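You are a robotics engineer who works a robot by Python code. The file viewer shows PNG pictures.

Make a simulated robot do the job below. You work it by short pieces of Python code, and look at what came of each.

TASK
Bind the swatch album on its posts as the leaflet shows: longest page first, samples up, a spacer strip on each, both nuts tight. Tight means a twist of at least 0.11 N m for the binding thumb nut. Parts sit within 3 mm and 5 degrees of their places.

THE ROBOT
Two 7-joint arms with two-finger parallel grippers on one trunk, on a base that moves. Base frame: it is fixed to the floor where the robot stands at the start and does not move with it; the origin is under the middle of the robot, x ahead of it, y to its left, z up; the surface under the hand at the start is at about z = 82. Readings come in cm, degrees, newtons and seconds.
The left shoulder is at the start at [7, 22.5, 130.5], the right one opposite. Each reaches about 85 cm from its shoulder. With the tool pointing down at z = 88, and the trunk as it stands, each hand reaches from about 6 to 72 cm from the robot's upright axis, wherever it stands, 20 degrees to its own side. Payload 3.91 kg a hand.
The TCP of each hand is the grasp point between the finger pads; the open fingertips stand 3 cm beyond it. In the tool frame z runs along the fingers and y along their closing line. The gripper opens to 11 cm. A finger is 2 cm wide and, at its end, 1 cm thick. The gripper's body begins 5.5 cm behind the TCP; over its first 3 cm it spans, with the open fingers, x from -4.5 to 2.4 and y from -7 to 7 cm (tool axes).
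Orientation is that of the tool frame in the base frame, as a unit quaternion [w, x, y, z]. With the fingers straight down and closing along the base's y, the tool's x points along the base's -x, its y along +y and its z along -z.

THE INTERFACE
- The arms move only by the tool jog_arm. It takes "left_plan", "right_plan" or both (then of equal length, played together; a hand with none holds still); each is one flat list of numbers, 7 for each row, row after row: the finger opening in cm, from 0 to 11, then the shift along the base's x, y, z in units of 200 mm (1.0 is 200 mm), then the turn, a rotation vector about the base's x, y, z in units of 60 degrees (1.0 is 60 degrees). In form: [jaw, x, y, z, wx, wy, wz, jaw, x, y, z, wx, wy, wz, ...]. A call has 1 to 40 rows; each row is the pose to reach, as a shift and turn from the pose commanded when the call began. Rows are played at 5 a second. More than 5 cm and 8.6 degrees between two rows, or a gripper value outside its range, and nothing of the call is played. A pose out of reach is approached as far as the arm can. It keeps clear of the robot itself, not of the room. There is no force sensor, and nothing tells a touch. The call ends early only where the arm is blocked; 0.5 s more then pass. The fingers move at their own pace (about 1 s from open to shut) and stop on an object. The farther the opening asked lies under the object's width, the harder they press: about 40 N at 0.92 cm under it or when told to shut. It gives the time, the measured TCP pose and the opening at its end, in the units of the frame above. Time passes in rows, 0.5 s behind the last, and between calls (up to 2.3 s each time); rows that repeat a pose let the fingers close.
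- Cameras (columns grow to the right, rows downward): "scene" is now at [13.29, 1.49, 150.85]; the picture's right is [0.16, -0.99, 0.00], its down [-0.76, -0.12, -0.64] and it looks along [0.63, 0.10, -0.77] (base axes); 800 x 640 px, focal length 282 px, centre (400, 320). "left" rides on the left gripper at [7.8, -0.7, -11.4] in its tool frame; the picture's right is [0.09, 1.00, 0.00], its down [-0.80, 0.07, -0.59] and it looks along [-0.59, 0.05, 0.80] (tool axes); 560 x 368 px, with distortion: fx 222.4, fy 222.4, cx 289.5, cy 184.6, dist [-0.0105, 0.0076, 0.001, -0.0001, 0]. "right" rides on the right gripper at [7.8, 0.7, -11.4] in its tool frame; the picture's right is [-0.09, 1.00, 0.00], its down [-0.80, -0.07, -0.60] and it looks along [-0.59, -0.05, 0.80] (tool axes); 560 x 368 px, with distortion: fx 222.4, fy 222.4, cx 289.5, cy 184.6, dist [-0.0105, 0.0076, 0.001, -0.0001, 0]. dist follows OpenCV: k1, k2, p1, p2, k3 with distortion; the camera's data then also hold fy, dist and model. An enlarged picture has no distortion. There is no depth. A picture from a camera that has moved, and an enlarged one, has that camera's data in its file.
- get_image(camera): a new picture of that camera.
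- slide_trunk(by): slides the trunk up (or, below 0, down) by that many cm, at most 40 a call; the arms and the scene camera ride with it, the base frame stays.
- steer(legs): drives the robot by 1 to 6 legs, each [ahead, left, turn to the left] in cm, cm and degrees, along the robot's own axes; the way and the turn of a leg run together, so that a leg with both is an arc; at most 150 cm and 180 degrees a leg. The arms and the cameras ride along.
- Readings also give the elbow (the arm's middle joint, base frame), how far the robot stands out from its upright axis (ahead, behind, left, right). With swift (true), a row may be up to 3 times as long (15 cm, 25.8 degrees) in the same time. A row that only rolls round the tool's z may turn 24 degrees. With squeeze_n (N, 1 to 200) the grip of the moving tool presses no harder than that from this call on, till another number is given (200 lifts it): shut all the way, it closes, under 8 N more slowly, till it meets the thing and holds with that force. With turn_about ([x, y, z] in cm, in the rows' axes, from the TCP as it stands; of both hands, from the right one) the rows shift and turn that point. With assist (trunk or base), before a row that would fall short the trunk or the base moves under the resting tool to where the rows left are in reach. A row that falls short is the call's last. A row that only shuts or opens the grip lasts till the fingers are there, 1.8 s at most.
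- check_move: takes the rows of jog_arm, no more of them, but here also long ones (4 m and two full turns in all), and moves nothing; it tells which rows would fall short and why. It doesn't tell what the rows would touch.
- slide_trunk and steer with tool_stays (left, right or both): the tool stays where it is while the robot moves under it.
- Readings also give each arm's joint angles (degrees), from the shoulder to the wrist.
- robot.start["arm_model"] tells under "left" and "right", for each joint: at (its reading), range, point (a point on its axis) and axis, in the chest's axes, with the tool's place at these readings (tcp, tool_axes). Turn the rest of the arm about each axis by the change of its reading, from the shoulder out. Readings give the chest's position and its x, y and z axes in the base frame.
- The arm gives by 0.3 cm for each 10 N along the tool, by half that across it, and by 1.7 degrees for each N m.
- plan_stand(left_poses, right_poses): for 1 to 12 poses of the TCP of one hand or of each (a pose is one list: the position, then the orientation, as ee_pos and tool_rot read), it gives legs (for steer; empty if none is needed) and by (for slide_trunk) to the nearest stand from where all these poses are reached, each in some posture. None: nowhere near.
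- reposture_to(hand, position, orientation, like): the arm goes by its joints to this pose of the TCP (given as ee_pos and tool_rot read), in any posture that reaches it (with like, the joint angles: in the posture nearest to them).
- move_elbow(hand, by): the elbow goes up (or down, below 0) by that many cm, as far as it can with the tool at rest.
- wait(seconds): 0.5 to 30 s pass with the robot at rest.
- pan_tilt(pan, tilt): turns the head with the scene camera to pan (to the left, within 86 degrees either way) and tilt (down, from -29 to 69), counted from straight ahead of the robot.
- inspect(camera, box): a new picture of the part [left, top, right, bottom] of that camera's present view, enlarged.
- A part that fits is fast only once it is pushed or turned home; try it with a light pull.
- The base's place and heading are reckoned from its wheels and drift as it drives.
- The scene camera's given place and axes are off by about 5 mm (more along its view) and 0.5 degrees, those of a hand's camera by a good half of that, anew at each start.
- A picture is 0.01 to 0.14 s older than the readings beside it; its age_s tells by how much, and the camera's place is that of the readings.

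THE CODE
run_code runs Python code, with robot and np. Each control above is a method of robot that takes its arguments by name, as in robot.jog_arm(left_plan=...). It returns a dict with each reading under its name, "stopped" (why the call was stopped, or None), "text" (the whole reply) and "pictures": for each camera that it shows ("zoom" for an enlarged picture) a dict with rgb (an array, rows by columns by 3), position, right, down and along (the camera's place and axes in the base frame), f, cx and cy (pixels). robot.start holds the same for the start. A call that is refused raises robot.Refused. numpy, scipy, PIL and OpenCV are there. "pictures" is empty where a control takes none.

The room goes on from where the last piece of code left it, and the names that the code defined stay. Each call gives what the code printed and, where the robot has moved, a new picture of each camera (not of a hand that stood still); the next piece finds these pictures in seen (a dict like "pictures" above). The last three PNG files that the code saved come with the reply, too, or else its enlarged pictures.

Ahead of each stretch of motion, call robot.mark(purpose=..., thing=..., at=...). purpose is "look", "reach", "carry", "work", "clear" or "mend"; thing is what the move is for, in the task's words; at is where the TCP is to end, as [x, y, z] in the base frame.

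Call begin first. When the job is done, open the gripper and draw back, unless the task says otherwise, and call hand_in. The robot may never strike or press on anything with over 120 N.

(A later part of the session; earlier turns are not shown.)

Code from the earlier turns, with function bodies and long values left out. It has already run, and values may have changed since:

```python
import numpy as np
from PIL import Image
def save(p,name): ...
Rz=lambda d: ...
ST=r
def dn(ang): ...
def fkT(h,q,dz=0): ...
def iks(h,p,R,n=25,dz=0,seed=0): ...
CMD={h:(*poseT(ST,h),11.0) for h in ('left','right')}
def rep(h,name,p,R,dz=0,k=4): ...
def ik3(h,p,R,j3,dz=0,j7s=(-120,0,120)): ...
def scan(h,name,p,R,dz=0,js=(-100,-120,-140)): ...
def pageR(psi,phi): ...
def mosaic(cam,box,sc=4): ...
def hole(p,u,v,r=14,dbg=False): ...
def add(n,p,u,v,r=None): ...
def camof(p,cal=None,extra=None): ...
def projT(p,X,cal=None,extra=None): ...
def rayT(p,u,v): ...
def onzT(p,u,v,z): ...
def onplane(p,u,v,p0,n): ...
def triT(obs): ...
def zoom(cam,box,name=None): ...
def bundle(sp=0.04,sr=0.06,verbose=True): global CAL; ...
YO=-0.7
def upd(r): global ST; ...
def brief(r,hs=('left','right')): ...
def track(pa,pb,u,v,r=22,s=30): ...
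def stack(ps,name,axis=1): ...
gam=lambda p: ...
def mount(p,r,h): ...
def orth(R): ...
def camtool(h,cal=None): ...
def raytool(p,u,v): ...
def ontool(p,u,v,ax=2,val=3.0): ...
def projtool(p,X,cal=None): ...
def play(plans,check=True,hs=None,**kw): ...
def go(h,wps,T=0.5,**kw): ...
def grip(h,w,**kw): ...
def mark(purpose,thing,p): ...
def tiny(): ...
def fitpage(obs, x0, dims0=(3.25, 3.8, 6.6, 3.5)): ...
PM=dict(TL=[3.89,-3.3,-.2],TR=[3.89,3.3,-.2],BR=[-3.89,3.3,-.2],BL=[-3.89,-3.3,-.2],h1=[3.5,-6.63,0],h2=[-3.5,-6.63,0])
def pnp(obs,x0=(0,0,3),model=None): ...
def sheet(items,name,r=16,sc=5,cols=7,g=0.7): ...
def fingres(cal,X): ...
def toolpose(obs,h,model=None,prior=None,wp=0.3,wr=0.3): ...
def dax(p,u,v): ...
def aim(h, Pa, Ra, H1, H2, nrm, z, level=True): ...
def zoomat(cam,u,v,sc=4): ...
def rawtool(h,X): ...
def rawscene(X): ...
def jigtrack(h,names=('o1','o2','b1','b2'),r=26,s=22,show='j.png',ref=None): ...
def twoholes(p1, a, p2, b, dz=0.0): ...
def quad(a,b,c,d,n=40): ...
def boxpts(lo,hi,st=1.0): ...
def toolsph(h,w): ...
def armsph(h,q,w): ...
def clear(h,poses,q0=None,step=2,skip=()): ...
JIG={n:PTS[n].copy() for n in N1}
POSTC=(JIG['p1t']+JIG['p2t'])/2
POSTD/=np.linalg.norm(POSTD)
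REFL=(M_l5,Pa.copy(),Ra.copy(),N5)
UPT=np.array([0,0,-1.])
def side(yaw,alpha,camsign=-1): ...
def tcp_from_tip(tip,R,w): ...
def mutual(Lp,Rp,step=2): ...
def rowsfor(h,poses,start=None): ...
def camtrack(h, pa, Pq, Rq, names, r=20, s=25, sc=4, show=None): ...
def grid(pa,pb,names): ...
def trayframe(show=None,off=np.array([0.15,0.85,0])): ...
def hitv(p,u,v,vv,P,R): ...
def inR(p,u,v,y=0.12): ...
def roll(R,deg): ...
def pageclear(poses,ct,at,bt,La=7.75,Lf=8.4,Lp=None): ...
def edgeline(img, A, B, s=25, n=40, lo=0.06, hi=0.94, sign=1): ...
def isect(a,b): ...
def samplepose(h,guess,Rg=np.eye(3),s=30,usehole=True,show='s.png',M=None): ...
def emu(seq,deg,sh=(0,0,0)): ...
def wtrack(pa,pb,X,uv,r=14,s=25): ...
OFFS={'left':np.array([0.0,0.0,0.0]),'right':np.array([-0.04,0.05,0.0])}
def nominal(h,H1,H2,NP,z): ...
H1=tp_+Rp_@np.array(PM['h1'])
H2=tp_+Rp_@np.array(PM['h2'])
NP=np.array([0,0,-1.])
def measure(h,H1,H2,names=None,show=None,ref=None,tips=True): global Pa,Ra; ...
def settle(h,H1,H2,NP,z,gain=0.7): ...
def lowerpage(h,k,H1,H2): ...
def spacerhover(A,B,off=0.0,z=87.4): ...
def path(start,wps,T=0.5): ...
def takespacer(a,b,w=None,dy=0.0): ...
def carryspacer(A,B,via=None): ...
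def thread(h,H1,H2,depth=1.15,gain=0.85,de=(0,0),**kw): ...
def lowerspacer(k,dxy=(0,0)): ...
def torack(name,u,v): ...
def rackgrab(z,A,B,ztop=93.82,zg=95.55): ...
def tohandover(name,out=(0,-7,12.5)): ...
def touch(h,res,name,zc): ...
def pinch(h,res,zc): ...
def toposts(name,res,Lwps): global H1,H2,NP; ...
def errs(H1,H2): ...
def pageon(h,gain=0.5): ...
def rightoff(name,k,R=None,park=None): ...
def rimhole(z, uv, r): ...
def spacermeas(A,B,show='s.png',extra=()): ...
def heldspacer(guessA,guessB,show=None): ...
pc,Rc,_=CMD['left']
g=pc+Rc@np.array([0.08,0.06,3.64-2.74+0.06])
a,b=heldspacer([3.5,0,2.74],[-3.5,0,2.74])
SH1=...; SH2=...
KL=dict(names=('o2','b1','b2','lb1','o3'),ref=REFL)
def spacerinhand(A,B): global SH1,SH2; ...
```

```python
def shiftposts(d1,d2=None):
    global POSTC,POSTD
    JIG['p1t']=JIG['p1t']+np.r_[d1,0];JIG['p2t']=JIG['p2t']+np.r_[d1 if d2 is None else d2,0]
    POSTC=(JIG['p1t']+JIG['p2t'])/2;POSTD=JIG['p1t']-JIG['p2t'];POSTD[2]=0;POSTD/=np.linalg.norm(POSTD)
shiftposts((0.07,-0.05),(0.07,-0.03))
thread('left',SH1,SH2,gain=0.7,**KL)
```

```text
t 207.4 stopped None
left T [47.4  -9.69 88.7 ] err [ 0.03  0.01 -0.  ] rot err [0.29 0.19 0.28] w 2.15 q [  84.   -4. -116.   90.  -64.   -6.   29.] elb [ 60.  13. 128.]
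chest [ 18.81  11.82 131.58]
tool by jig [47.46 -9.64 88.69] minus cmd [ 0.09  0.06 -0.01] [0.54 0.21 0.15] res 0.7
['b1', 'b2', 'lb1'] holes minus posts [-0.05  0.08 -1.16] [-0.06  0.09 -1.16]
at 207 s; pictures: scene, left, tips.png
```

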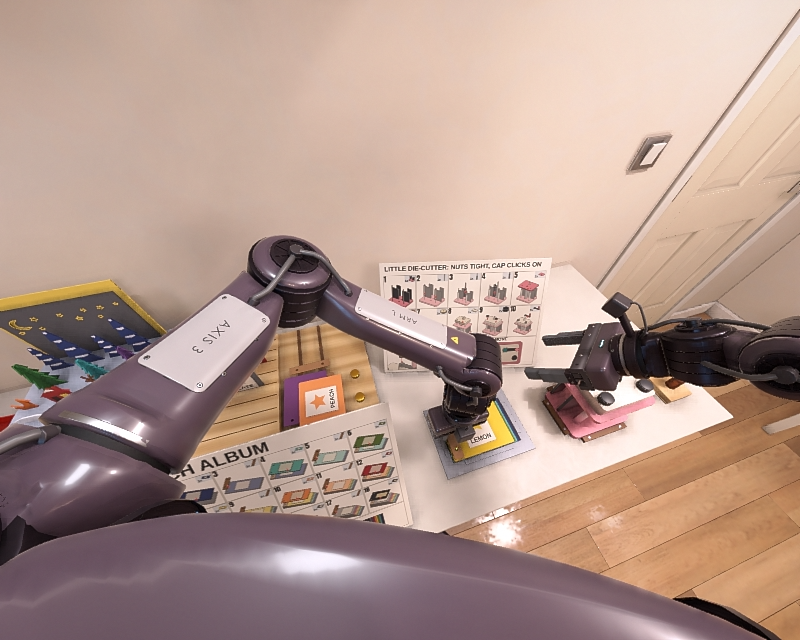

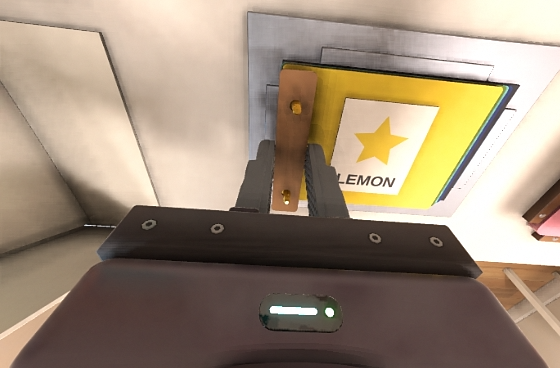

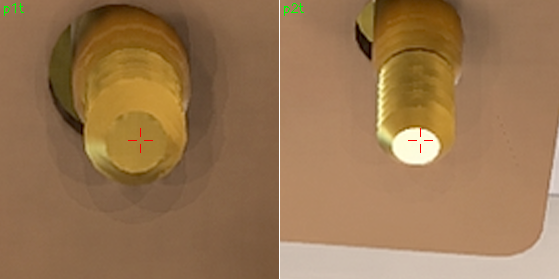

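```python
lowerspacer(3,(0.02,-0.04))
zs=zoom('scene',[270,355,370,435])
OC=np.array([65.05,17.35,84.5]);hv=OC+[0,0,6.5]
pc=CMD['left'][0];mark('reach','orange page, by its sample',OC+[0,0,3])
Lp=path(CMD['left'],[(pc+[0,0,5],None,3,10),([58,-7,97],dn(15),6,20),([66,8,98],dn(60),8,20),(hv+[0,0,1.5],dn(86.5),8,14),(hv,None,8,5)])
clear('left',Lp,skip=('posts',));play({'left':Lp})
res=samplepose('left',[0,0,6.5],s=40)
zs=zoom('scene',[425,395,525,475],'a.png')
```

```text
down 1.3375182955224716
t 208.7 stopped None
left T [47.53 -9.8  87.48] err [ 0.14 -0.06  0.12] rot err [0.29 0.19 0.28] w 2.15 q [  83.   -4. -117.   88.  -63.   -6.   28.] elb [ 59.  13. 127.]
chest [ 18.79  11.84 131.58]
t 209.6 stopped None
left T [47.52 -9.81 87.52] err [ 0.12 -0.07  0.16] rot err [0.29 0.19 0.28] w 3.02 q [  83.   -4. -117.   88.  -63.   -6.   28.] elb [ 60.  13. 127.]
chest [ 18.8   11.84 131.58]
left 20 rows; ikerr 0.0 joint margin (12, 5) {} q end [  86.   57. -115.  110.  -64.  -11.   74.]
t 213.9 stopped None
left T [65.16 17.24 91.14] err [ 0.11 -0.11  0.14] rot err [-0.06  0.25  0.36] w 7.99 q [  89.   56. -118.  112.  -64.  -10.   76.] elb [ 61.  43. 130.]
chest [ 18.9   12.08 131.53]
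pose in tool [ 0.09 -0.15  6.66] deg [-0.31 -0.06  0.52] res 0.2
inliers [np.float64(1.0), np.float64(1.0), np.float64(1.0), np.float64(1.0)]
pose in tool [ 0.08 -0.15  6.69] deg [-0.52 -0.29  0.48] res 0.6
at 214 s; pictures: scene, left, s.png, a.png
```

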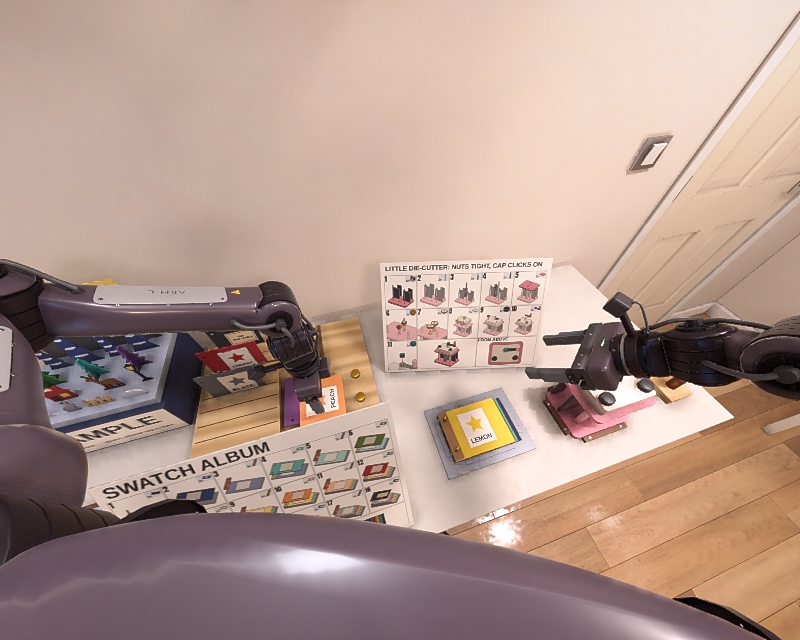

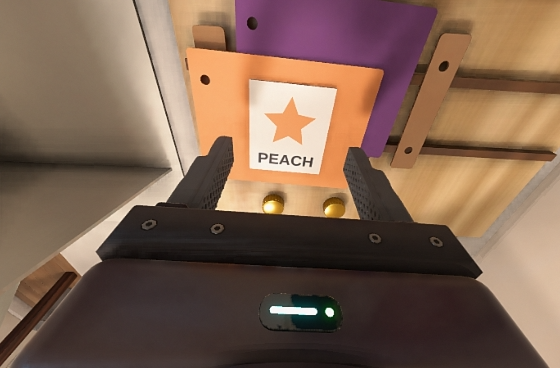

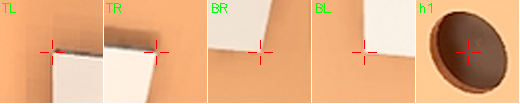

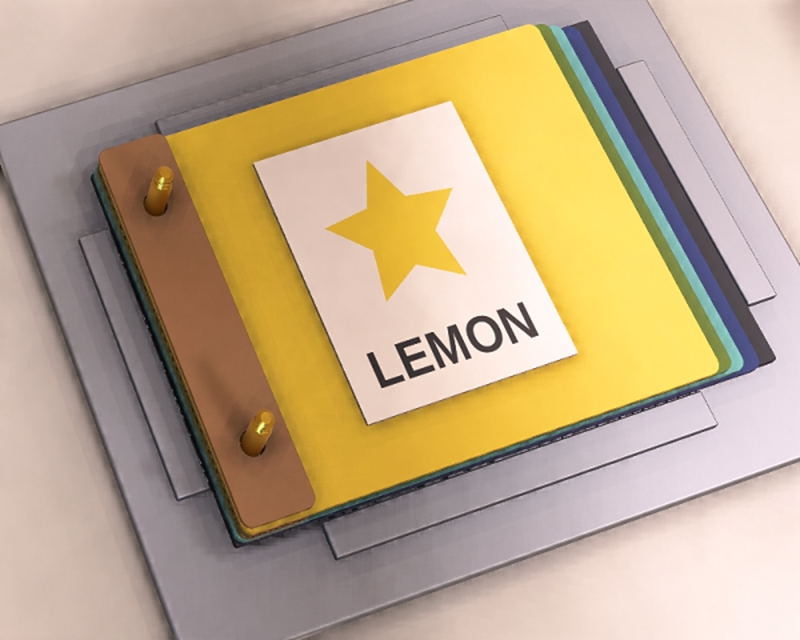

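```python
res=touch('left',res,'orange page',2.97)
if abs(res[0][1])<0.3:
    res=pinch('left',res,2.94)
```

```text
t 215.5 stopped None
left T [65.02 17.4  87.36] err [ 0.1  -0.04  0.08] rot err [0.01 0.15 0.16] w 7.61 q [  84.   54. -119.  108.  -58.  -13.   73.] elb [ 62.  42. 129.]
chest [ 18.88  12.09 131.53]
pose in tool [-0.02 -0.    2.93] deg [ 0.06 -0.02  0.02] res 0.2
inliers [np.float64(1.0), np.float64(1.0), np.float64(1.0), np.float64(1.0)]
pose in tool [-0.04  0.    2.96] deg [-0.16 -0.19 -0.02] res 0.7
t 217.1 stopped None
left T [64.99 17.4  87.37] err [ 0.07 -0.05  0.09] rot err [-0.06  0.24  0.08] w 6.54 q [  84.   55. -119.  108.  -58.  -13.   73.] elb [ 62.  42. 129.]
chest [ 18.87  12.07 131.53]
pose in tool [-0.03 -0.02  2.94] deg [ 0.01  0.23 -0.19] res 0.2
inliers [np.float64(1.0), np.float64(1.0), np.float64(1.0), np.float64(0.88)]
pose in tool [-0.04 -0.01  2.97] deg [-0.23  0.1  -0.25] res 0.6
at 217 s; pictures: scene, left, 720_zoom.png, 721_zoom.png, 722_zoom.png
```

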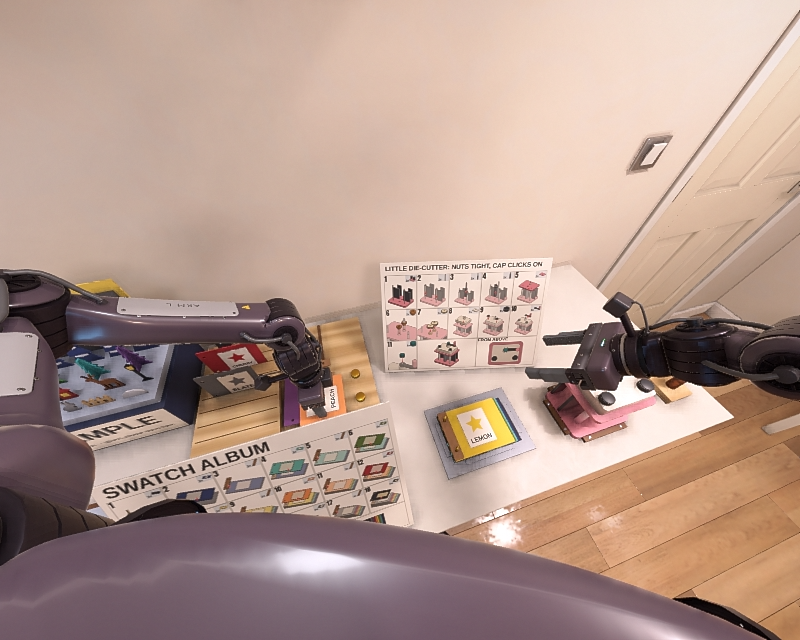

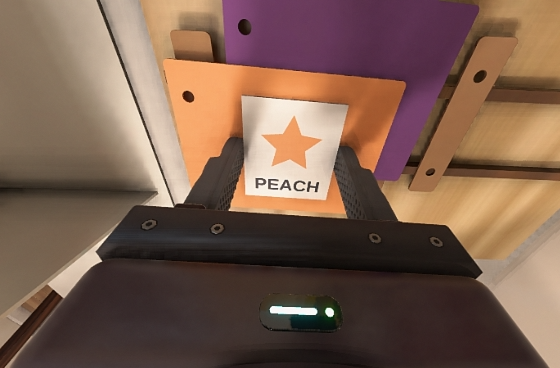

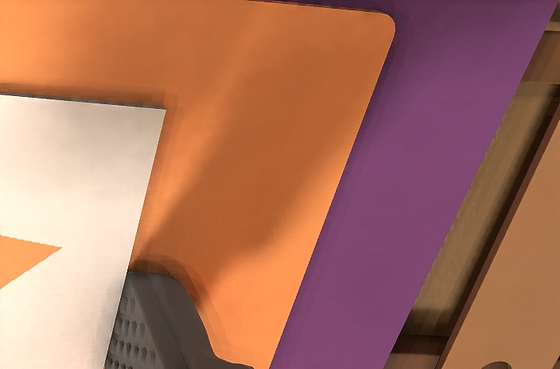

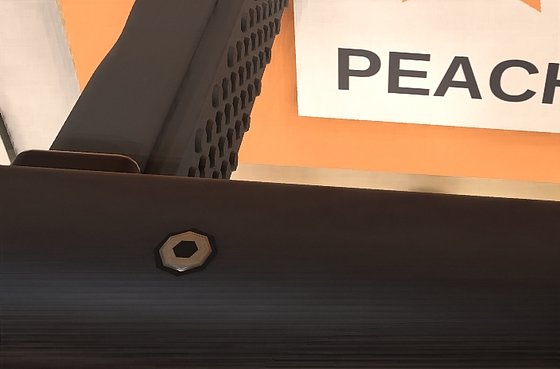

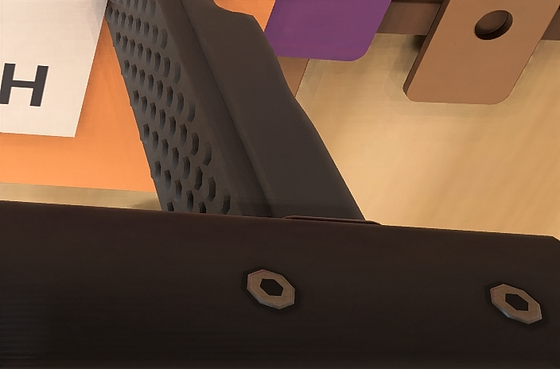

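```python
def lefttoposts(name,res,via,Rp=None):
    global H1,H2,NP
    t_,R_=res;H1=t_+R_@np.array(PM['h1']);H2=t_+R_@np.array(PM['h2']);NP=UPT
    pg,Rg=nominal('left',H1,H2,NP,POSTC[2]+0.85);mark('carry',name,pg-[0,0,3])
    Lp=path(CMD['left'],via+[(pg+[0,0,2.2],Rg,0,12,30),(pg,Rg,0,3.5)])
    clear('left',Lp,skip=('posts',));pageclear(Lp,np.array([0,0,3.]),np.array([0,-1.,0]),np.array([1.,0,0]),Lf=6.5);mutual(Lp,Rp or [CMD['right']])
    if play({'left':Lp,'right':Rp} if Rp else {'left':Lp}) is None: return
    t2,R2=samplepose('left',t_,s=10,show=None);H1=t2+R2@np.array(PM['h1']);H2=t2+R2@np.array(PM['h2'])
    measure('left',H1,H2,show='j.png')
pc=CMD['left'][0];OFFS['left']=np.array([0.09,-0.05,-0.03])
Rp=path(CMD['right'],[(np.array([47,-33,110.]),None,8,8)]);clear('right',Rp)
lefttoposts('orange page',res,[(pc+[0,0,4],None,0,7),([63,3,96],dn(48),0,16,35),([55,-12,96],dn(8),0,16,35)],Rp)
```

```text
right 7 rows; ikerr 0.0 joint margin (21, 4) {} q end [ 113.   91. -118.  117.  -48.   22. -118.]
left 24 rows; ikerr 0.0 joint margin (8, 2) {'rack': (5.8, 'camera', 0)} q end [  88.  -15. -116.   75.  -64.    4.   26.]
page {'leaf2': (4.9, 10), 'posts': (1.1, 23), 'rack': (5.4, 0), 'z': (2.5, 0)}
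arm to arm (7.4, 'wrist', 'finger', 22)
t 222.3 stopped None
left T [ 47.63 -16.3   90.89] err [ 0.24 -0.01 -0.06] rot err [-0.1   0.24  0.13] w 6.54 q [  89.  -14. -116.   76.  -64.    5.   28.] elb [ 56.   9. 130.]
right T [ 46.89 -33.1  110.08] err [-0.11 -0.1   0.08] rot err [-0.45  0.22  0.01] w 7.99 q [ 113.   92. -115.  118.  -50.   22. -118.] elb [  3. -38. 131.]
chest [ 18.83  11.91 131.24]
pose in tool [-0.03 -0.02  2.94] deg [-0.06  0.27 -0.19] res 0.3
inliers [np.float64(1.0), np.float64(0.9), np.float64(1.0), np.float64(1.0)]
pose in tool [-0.04 -0.01  2.97] deg [-0.24  0.12 -0.24] res 0.6
tool by jig [ 47.55 -16.3   90.92] minus cmd [ 0.16 -0.   -0.03] [0.08 0.28 0.3 ] res 0.6
['o2', 'b1', 'b2'] holes minus posts [0.03 0.07 0.85] [0.02 0.04 0.87]
at 222 s; pictures: scene, right, left, j.png, tips.png
```

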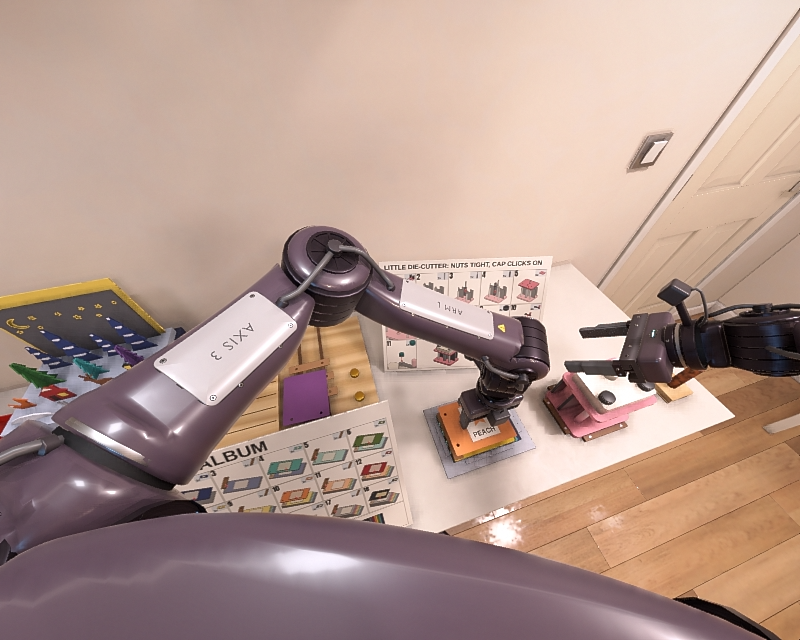

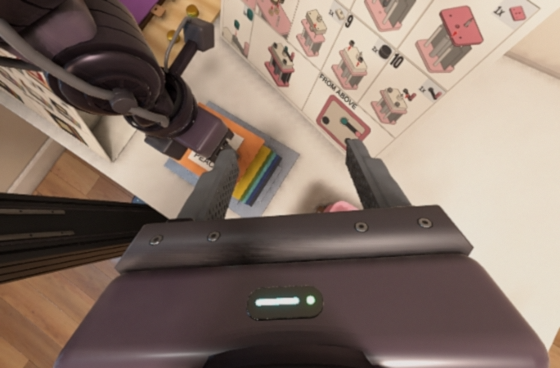

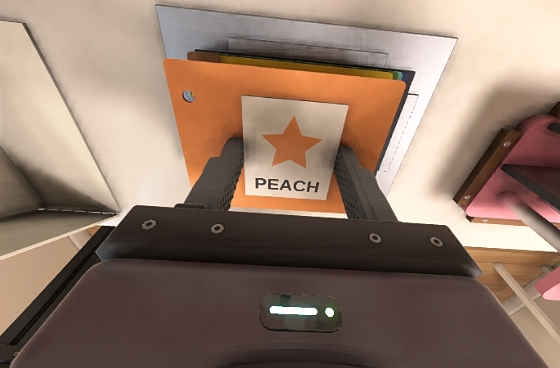

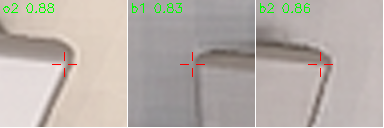

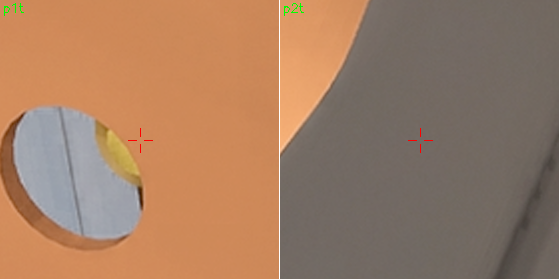

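```python
def pageon(h,gain=0.5,de=(0,0.02)):
    settle(h,H1,H2,NP,POSTC[2]+0.38,gain);measure(h,H1,H2,show=None)
    Image.open('tips.png').save('tips0.png')
    e1,e2=errs(H1,H2)
    if np.linalg.norm(e1-e2)<0.09 and np.linalg.norm(e1+e2)/2<0.16:
        thread(h,H1,H2,de=de,gain=0.75);zoom('scene',[420,390,520,470],'c.png');return True
    print('not threaded')
pageon('left')
```

```text
step [-0.04 -0.02 -0.47]
t 223.1 stopped None
left T [ 47.47 -16.44  90.61] err [ 0.12 -0.12  0.13] rot err [-0.06  0.38  0.28] w 6.54 q [  88.  -15. -117.   76.  -64.    4.   27.] elb [ 56.   9. 130.]
chest [ 18.83  11.9  131.24]
tool by jig [ 47.52 -16.33  90.51] minus cmd [ 0.17 -0.01  0.03] [0.18 0.42 0.44] res 0.6
['o2', 'b1', 'b2'] holes minus posts [0.   0.04 0.44] [-0.01  0.01  0.46]
t 224.8 stopped None
left T [ 47.38 -16.36  88.89] err [ 0.02 -0.01  0.01] rot err [-0.06  0.38  0.28] w 6.54 q [  86.  -16. -118.   74.  -63.    4.   26.] elb [ 56.   8. 129.]
chest [ 18.82  11.92 131.24]
tool by jig [ 47.51 -16.38  88.86] minus cmd [ 0.15 -0.03 -0.02] [0.21 0.42 0.43] res 0.7
['o2', 'b1', 'b2'] holes minus posts [-0.02 -0.01 -1.21] [-0.03 -0.04 -1.18]
at 225 s; pictures: scene, left, tips0.png, tips.png, c.png
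```

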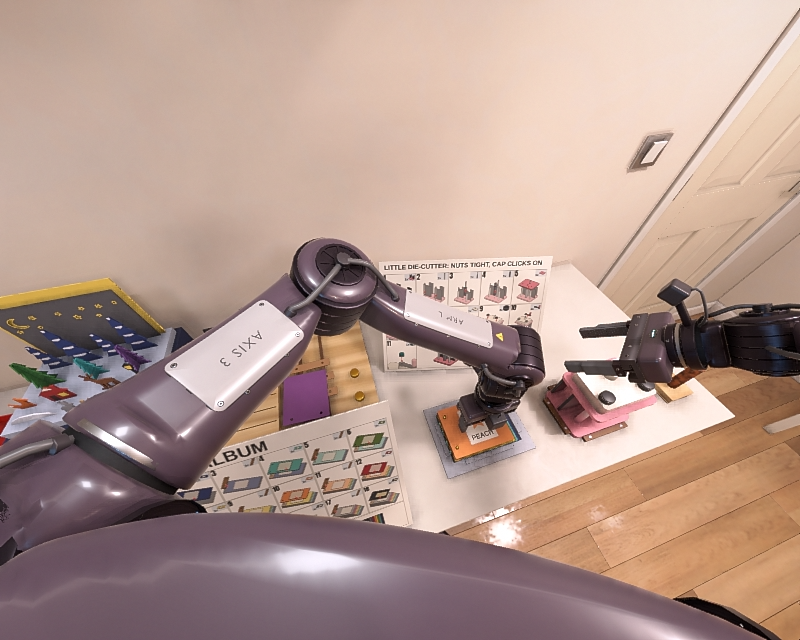

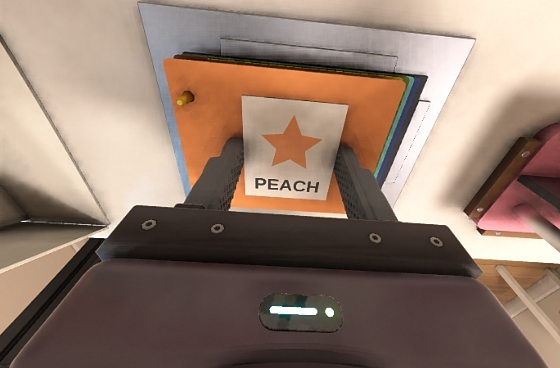

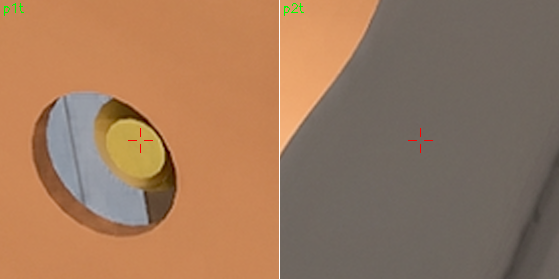

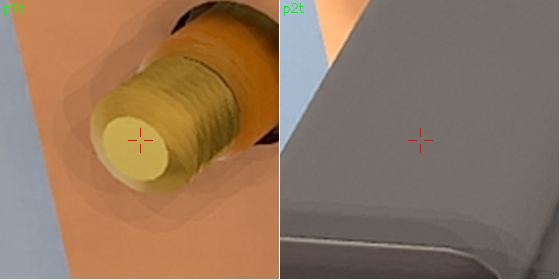

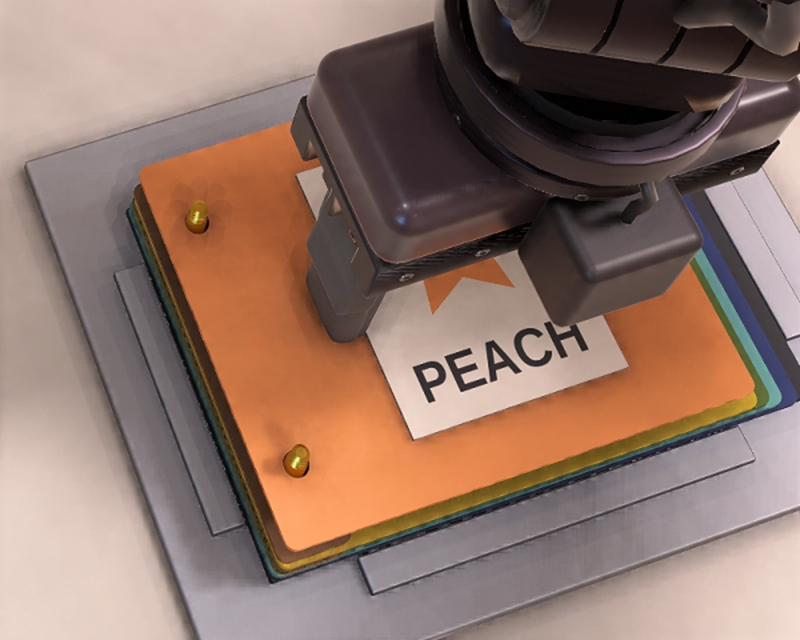

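```python
lowerpage('left',4,H1,H2);mark('clear','orange page',CMD['left'][0]+[0,0,6]);grip('left',7.6)
pc=CMD['left'][0];hv=np.array([58.9,18.6,89.0]);mark('reach','spacer strip',hv-[0,0,2.7])
Lp=path(CMD['left'],[(pc+[0,0,5],None,7.6,11),([58,-7,97],dn(15),5,20),([63,8,97],dn(62),3.0,20),(hv+[0,0,2],dn(89),3.0,14),(hv,None,3.0,5)])
clear('left',Lp,skip=('posts',));play({'left':Lp})
M_l8=mosaic('left',[225,0,560,215],3);save(M_l8,'a.png')
```

```text
down 1.0677955194543074
t 225.8 stopped None
left T [ 47.42 -16.37  87.97] err [ 0.06 -0.01  0.15] rot err [-0.07  0.26  0.51] w 6.54 q [  85.  -16. -119.   73.  -62.    3.   26.] elb [ 56.   8. 128.]
chest [ 18.83  11.9  131.24]
t 226.7 stopped None
left T [ 47.35 -16.45  87.9 ] err [-0.01 -0.09  0.08] rot err [ 0.05  0.25 -0.18] w 7.63 q [  85.  -16. -119.   72.  -62.    4.   26.] elb [ 56.   8. 128.]
chest [ 18.82  11.91 131.24]
left 22 rows; ikerr 0.0 joint margin (7, 2) {'leaf1': (4.4, 'wrist', 20)} q end [  87.   59. -122.  120.  -60.  -18.   82.]
t 232.2 stopped None
left T [59.07 18.67 89.1 ] err [0.17 0.07 0.1 ] rot err [-0.15  0.17  0.29] w 3.02 q [  87.   58. -122.  120.  -60.  -18.   83.] elb [ 61.  44. 129.]
chest [ 18.85  11.94 131.38]
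at 232 s; pictures: scene, left, a.png
```

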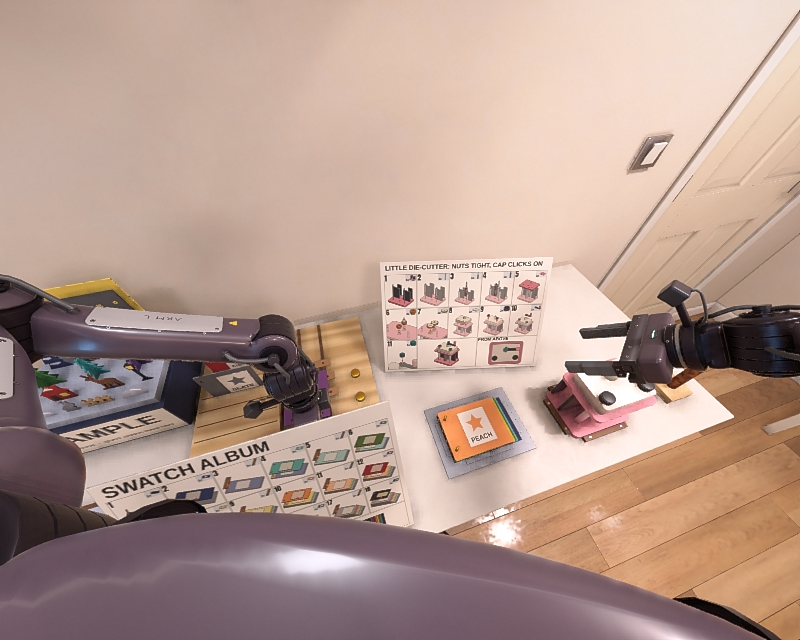

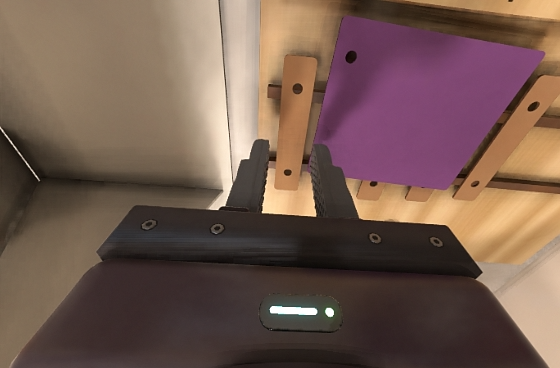

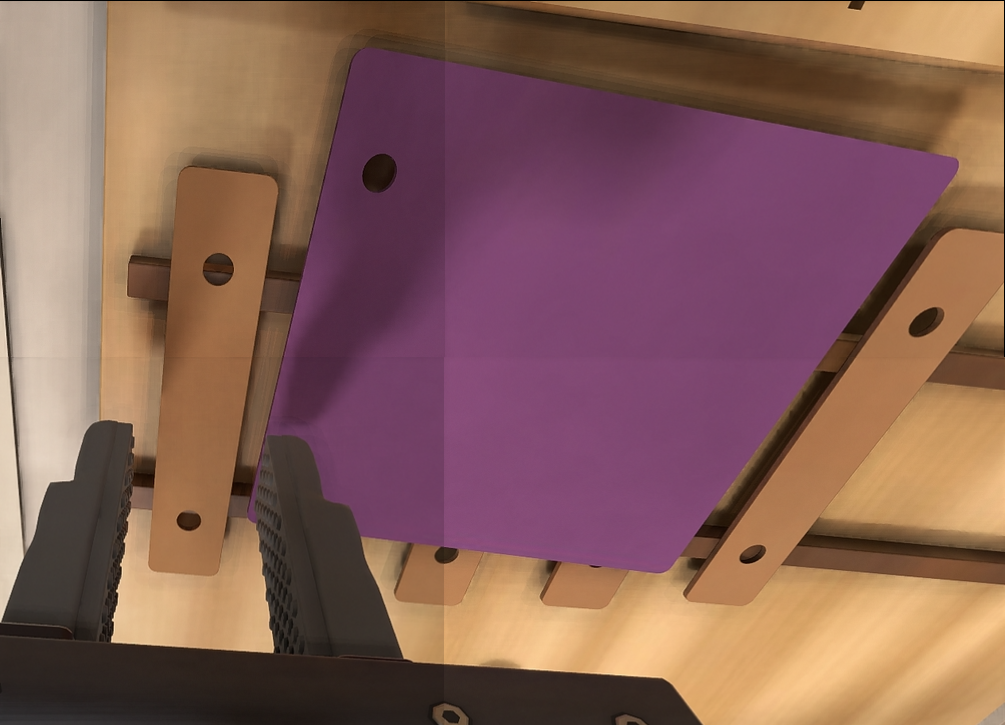

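```python
a,b=twoholes(M_l8,rimhole(M_l8,(218,269),16),M_l8,rimhole(M_l8,(189,520),12));print(a,b)
Pl,Rl_=CMD['left'][0]+[0.1,-0.03,0],CMD['left'][1];Pl[2]=83.74+a[2]
W=lambda u,v,z:Pl+Rl_@ontool(M_l8,u,v,2,Pl[2]-z)
NA,NB=Pl+Rl_@a,Pl+Rl_@b;print('near spacer',NA,NB)
PU={n:W(u,v,84.16) for n,(u,v) in dict(NL=(354,44),FL=(966,158),FR=(667,574),NR=(246,523),h=(379,173)).items()};print(PU)
print('s4',W(926,322,83.74),W(752,554,83.74),'hidden',W(446,553,83.74),W(428,603,83.74),W(573,607,83.74))
print('rails',W(128,256,83.54),W(128,297,83.54),W(134,487,83.54),W(134,505,83.54),'rack edge',W(640,25,84.55),W(1000,70,84.55));tiny()
```

```text
[3.99 0.14 5.13] [-3.01  0.05  5.13]
near spacer [59.21 22.55 83.74] [58.99 15.56 83.74]
{'NL': array([61.39, 26.85, 84.16]), 'FL': array([74.43, 25.92, 84.16]), 'FR': array([73.63, 14.92, 84.16]), 'NR': array([60.64, 15.86, 84.16]), 'h': array([62.37, 24.78, 84.16])}
s4 [76.49 22.58 83.74] [76.24 15.56 83.74] hidden [66.91 14.93 83.74] [66.92 12.93 83.74] [71.66 13.1  83.74]
rails [57.11 22.64 83.54] [57.12 21.72 83.54] [57.37 16.45 83.54] [57.38 15.85 83.54] rack edge [66.48 27.48 84.55] [73.59 27.33 84.55]
at 232 s; pictures: t.png
```

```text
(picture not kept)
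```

```python
d_=(NA-NB)/7;gc=NB-d_*1.05;ang=np.degrees(np.arctan2(d_[1],d_[0]));print(gc,ang)
hv=np.r_[gc[:2]-[0.1,-0.03],87.55];mark('reach','spacer strip',hv-[0,0,1.2])
print(robot.check_move(left_plan=rowsfor('left',[([60,5,96],dn(50),3),([52,-9,96],dn(5),3),([43,-9.65,92],dn(YO),3),([43,-9.65,88],dn(YO),3),([42.5,-10,88],dn(YO),3)]))['text'])
go('left',[(hv+[0,0,0.8],dn(ang),3.0,6),(hv,None,3.0,3)],T=0.4)
a,b,ex=spacermeas(NA-[0.1,0,0],NB-[0.1,0,0])
zl=zoom('left',[235,90,385,188],'a.png')
```

```text
[58.96 14.51 83.74] 88.24522830862325
every row is in reach
t 233.9 stopped None
left T [58.87 14.53 87.55] err [ 0.01 -0.01  0.  ] rot err [0.26 0.22 0.15] w 3.02 q [  84.   49. -120.  115.  -60.  -18.   87.] elb [ 63.  39. 128.]
chest [ 18.85  11.91 131.36]
holes in tool [8.06 0.08 3.71] [1.06 0.11 3.71] []
at 234 s; pictures: scene, left, s.png, a.png
```

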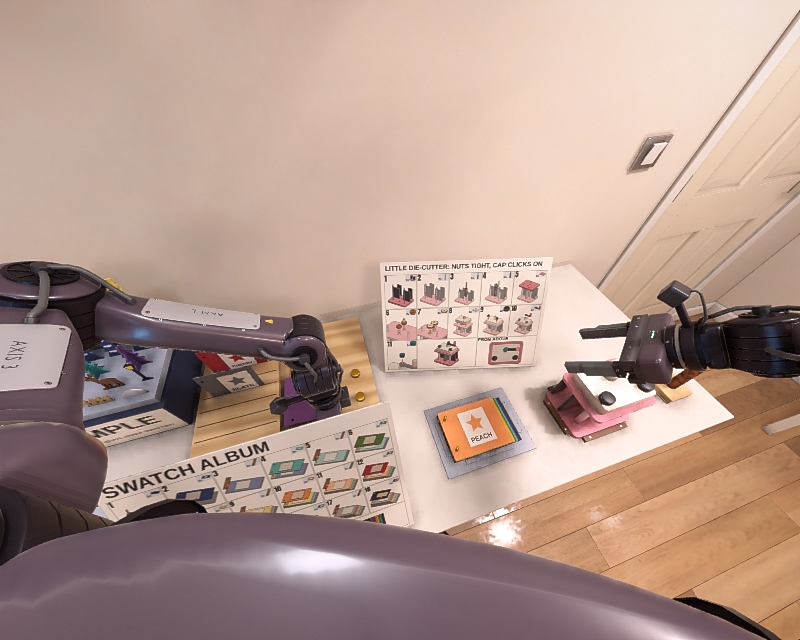

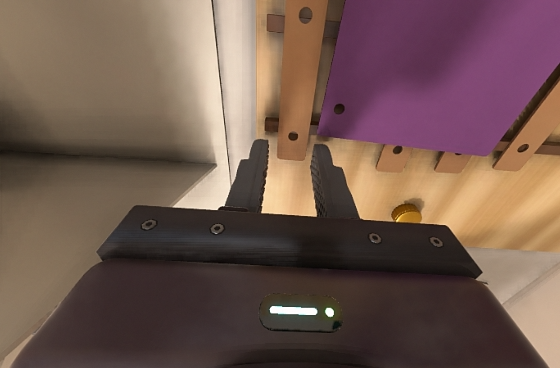

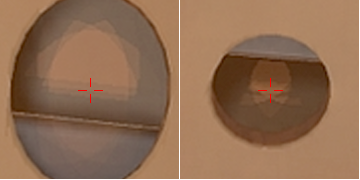

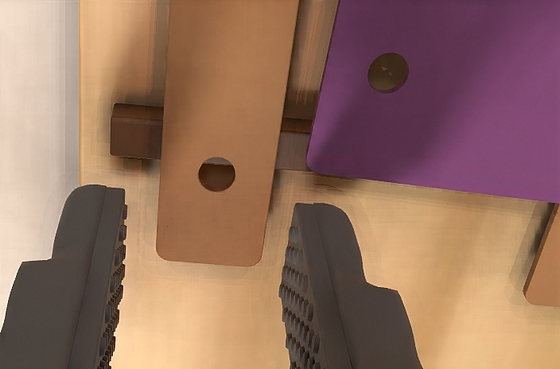

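```python
cx_=ontool(zl,312,173,2,3.71-0.42);rx_=ontool(zl,290,169,2,3.71+0.2);print('purple corner',cx_,'rail edge',rx_)
if cx_[0]>1.12 and rx_[0]>1.08:
    pc,Rc,w0=CMD['left'];g=pc+Rc@np.array([-0.03,0.06,3.71-2.55])
    go('left',[(g,None,None,2.5)],T=0.3);grip('left',0,squeeze_n=20)
    SH1,SH2=heldspacer([8.08,0,2.55],[1.08,0,2.55],'s.png')
    KE=dict(names=('lb1','lb2','o3','c3'),ref=REFL)
    pc=CMD['left'][0];pg,Rg=nominal('left',SH1,SH2,UPT,POSTC[2]+0.8);mark('carry','spacer strip',pg-[0,0,2.5])
    Lp=path(CMD['left'],[(pc+[0.3,0,4.5],None,0,8),([61,0,96],dn(50),0,18),([51,-10,96],dn(8),0,18),(pg+[0,0,2.0],Rg,0,13),(pg,Rg,0,3.5)])
    clear('left',Lp,skip=('posts',))
    if 2.0<ST['left_width']<2.3 and play({'left':Lp}):
        SH1,SH2=heldspacer(SH1,SH2);M=mosaic('left',[200,0,540,215],3);save(M,'a.png')
```

```text
purple corner [1.43 1.87 3.29] rail edge [1.21 1.54 3.91]
t 235.0 stopped None
left T [59.01 14.49 86.42] err [ 0.08 -0.01  0.03] rot err [0.1  0.24 0.15] w 3.02 q [  82.   48. -120.  113.  -58.  -18.   86.] elb [ 63.  39. 128.]
chest [ 18.86  11.9  131.36]
t 236.1 stopped None
left T [59.   14.45 86.38] err [ 0.08 -0.05 -0.01] rot err [-0.17 -0.15 -0.01] w 2.1 q [  82.   48. -120.  114.  -58.  -19.   86.] elb [ 63.  39. 127.]
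chest [ 18.85  11.91 131.36]
held 2.1 [ 8.13 -0.02  2.61] [ 1.13 -0.02  2.61]
left 23 rows; ikerr 0.0 joint margin (15, 5) {'leaf1': (4.7, 'wrist', 2)} q end [  88.   -8. -117.   95.  -64.   -4.   38.]
t 241.1 stopped None
left T [42.83 -9.84 90.47] err [ 0.02 -0.24 -0.05] rot err [0.24 0.1  0.26] w 2.1 q [  88.   -8. -116.   95.  -65.   -4.   38.] elb [ 58.  11. 129.]
chest [ 18.66  11.95 131.34]
held 2.1 [ 8.14 -0.01  2.69] [ 1.14 -0.03  2.69]
at 241 s; pictures: scene, left, s.png, a.png
```

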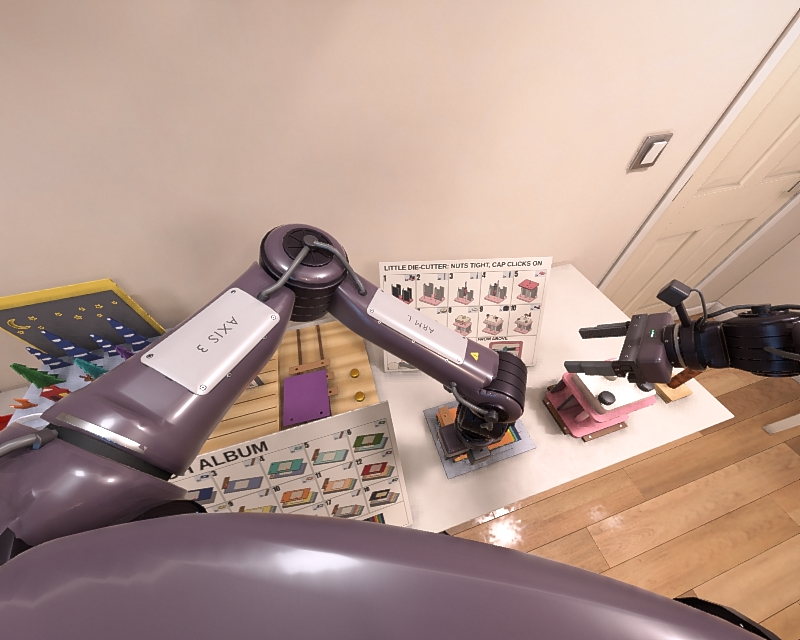

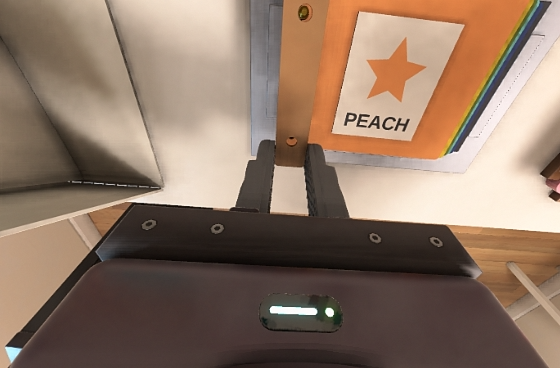

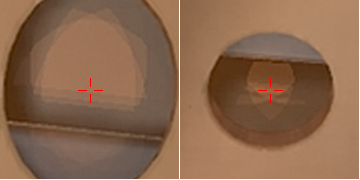

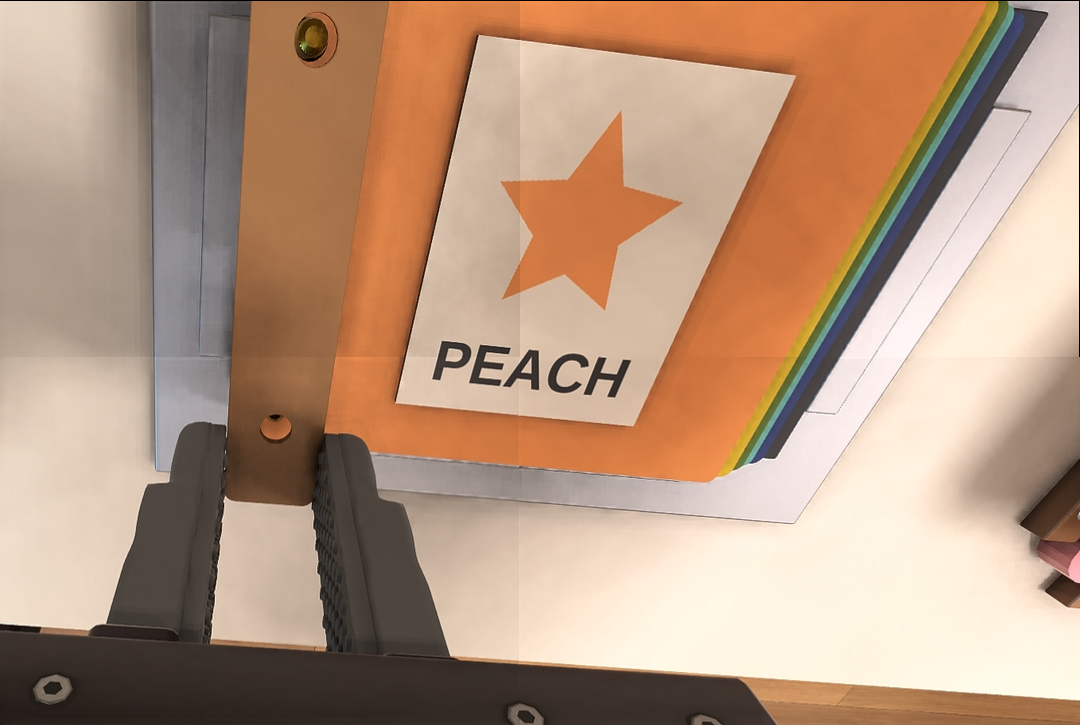

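```python
for uv in [((250,10),(387,14)),((229,420),(328,426))]:
    A_=ontool(M,*uv[0],2,2.6);B_=ontool(M,*uv[1],2,2.6);wd=abs(B_[1]-A_[1]);print(A_,B_,wd,'z for 2.22 wide',-11.3+(13.9)*2.22/wd)
N6=dict(o4=(157,470),o3=(795.5,522),lb2=(199,354),lb1=(210,17),c3=(777,458))
Pa,Ra=toolpose([(M,n,*x) for n,x in N6.items()],'left');REFE=(M,Pa.copy(),Ra.copy(),N6)
print('holes minus posts',Pa+Ra@SH1-JIG['p1t'],Pa+Ra@SH2-JIG['p2t'])
KE=dict(names=('o4','o3','lb2','c3'),ref=REFE)
measure('left',SH1,SH2,show='j.png',**KE)
```

```text
[ 8.41 -1.12  2.6 ] [8.56 1.08 2.6 ] 2.2070511874967584 z for 2.22 wide 2.681551571986512
[ 1.26 -1.08  2.6 ] [1.31 1.16 2.6 ] 2.23570010567773 z for 2.22 wide 2.5023878612492663
tool by jig [42.81 -9.68 90.44] minus cmd [ 0.   -0.08 -0.08] [0.59 0.09 0.1 ] res 2.9
holes minus posts [-0.08  0.    0.65] [-0.1   0.01  0.67]
tool by jig [42.8  -9.66 90.34] minus cmd [-0.01 -0.06 -0.18] [0.38 0.32 0.17] res 1.7
['o4', 'o3', 'lb2', 'c3'] holes minus posts [-0.1   0.02  0.51] [-0.12  0.02  0.56]
at 241 s; pictures: j.png, tips.png
```

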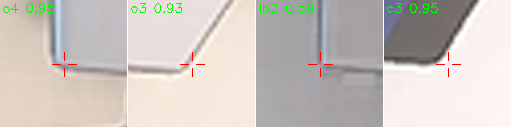

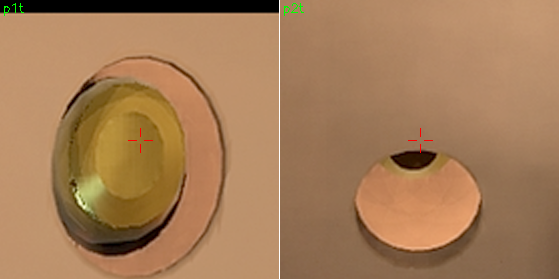

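```python
thread('left',SH1,SH2,de=(0.1,-0.01),depth=1.1,**KE)
```

```text
t 242.8 stopped None
left T [42.87 -9.86 88.94] err [ 0.05 -0.25  0.06] rot err [0.24 0.1  0.03] w 2.1 q [  86.   -8. -118.   94.  -63.   -5.   37.] elb [ 58.  11. 128.]
chest [ 18.66  11.91 131.36]
tool by jig [42.89 -9.56 88.64] minus cmd [ 0.07  0.05 -0.24] [0.03 0.3  0.13] res 1.7
['o3', 'lb2', 'c3'] holes minus posts [-0.02  0.1  -1.18] [-0.03  0.11 -1.14]
at 243 s; pictures: scene, left, tips.png
```

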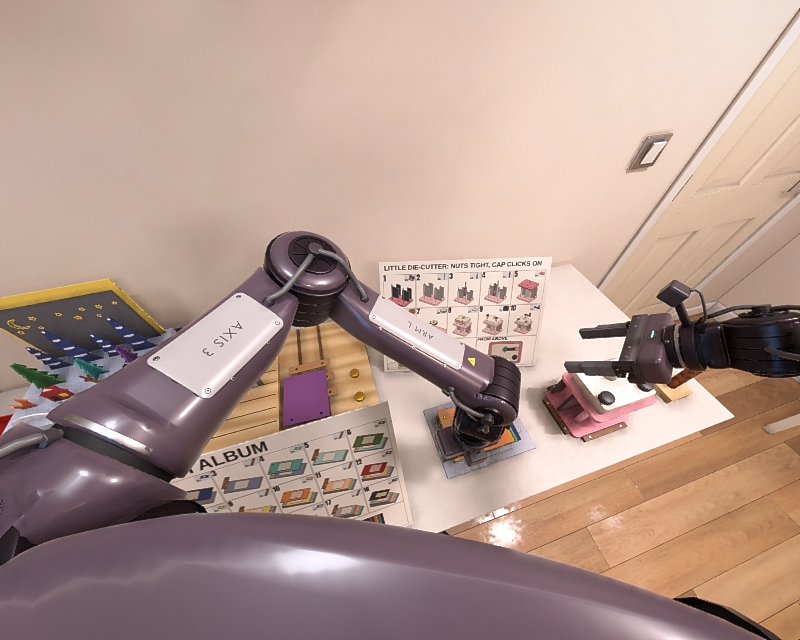

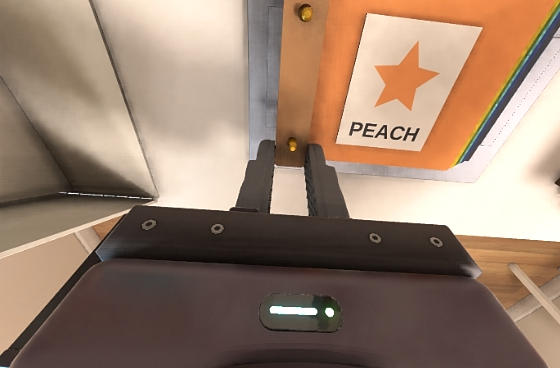

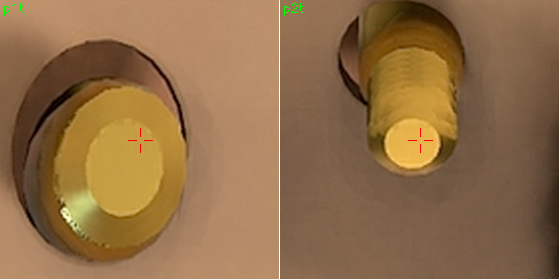

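```python
Pa[2]=88.8
lowerspacer(4,(0.0,-0.03))
torack('red page',81.7,36.25)
zl=zoom('left',[205,20,375,210],'a.png');zs=zoom('scene',[425,395,525,475],'c.png')
```

```text
down 1.0100000000000051
t 244.3 stopped None
left T [42.91 -9.63 87.97] err [0.09 0.01 0.1 ] rot err [0.13 0.22 0.37] w 2.1 q [  85.   -9. -119.   92.  -62.   -6.   36.] elb [ 58.  11. 128.]
chest [ 18.62  11.94 131.36]
t 245.7 stopped None
left T [43.06 -9.6  87.95] err [0.24 0.04 0.08] rot err [0.25 0.21 0.26] w 3.02 q [  85.   -9. -119.   92.  -62.   -5.   36.] elb [ 58.  11. 128.]
chest [ 18.68  11.94 131.36]
left 24 rows; ikerr 0.0 joint margin (7, 5) {'leaf1': (5.2, 'body', 6), 'diorama': (4.0, 'camera', 23), 'rack': (3.8, 'finger', 23)} q end [ 104.   70. -122.   80.  -72.    8.   35.]
t 251.4 stopped None
left T [81.73 36.21 98.85] err [ 0.03 -0.04  0.25] rot err [-0.25 -0.06 -0.01] w 2.45 q [ 105.   71. -122.   82.  -73.    7.   36.] elb [ 57.  49. 134.]
chest [ 18.89  12.18 131.36]
at 251 s; pictures: scene, left, a.png, c.png
```

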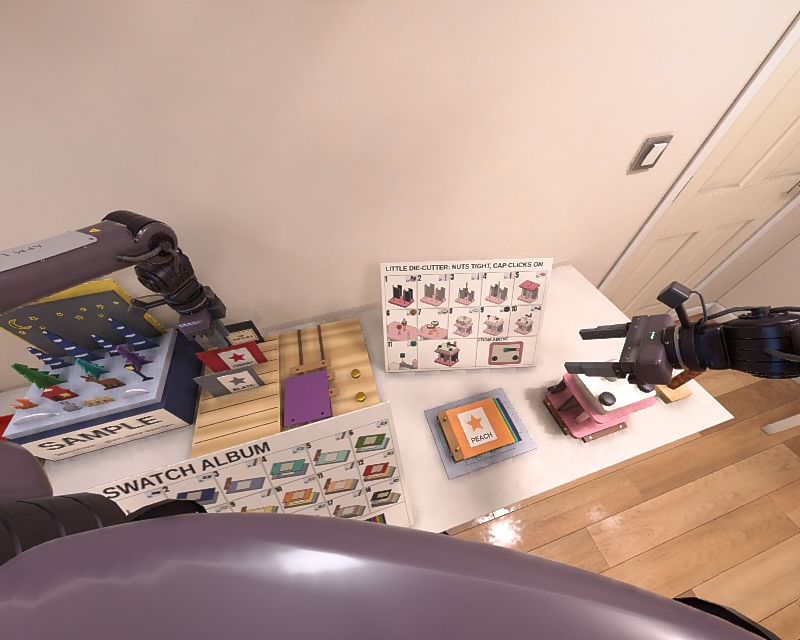

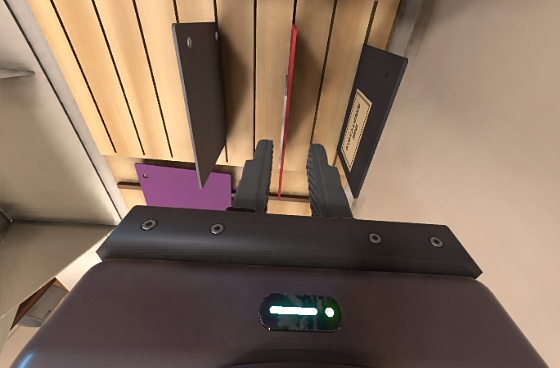

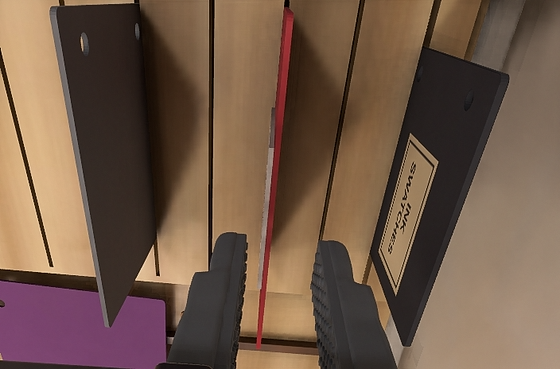

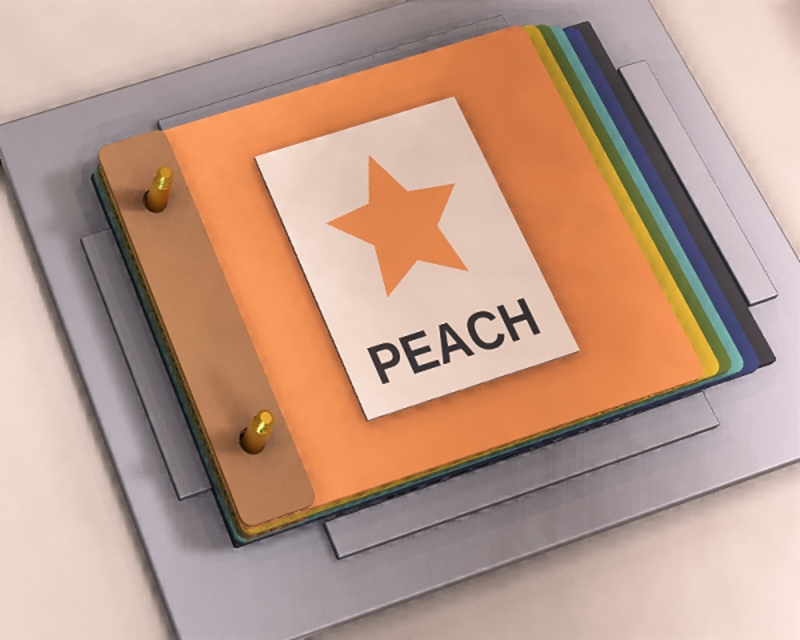

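```python
print({h:(np.round(CMD[h][0],2),CMD[h][2]) for h in CMD})
zl=zoom('left',[205,20,375,210],'zl.png')
```

```text
{'left': (array([81.7 , 36.25, 98.6 ]), 2.4), 'right': (array([ 47., -33., 110.]), 8.0)}
at 251 s; pictures: zl.png
```

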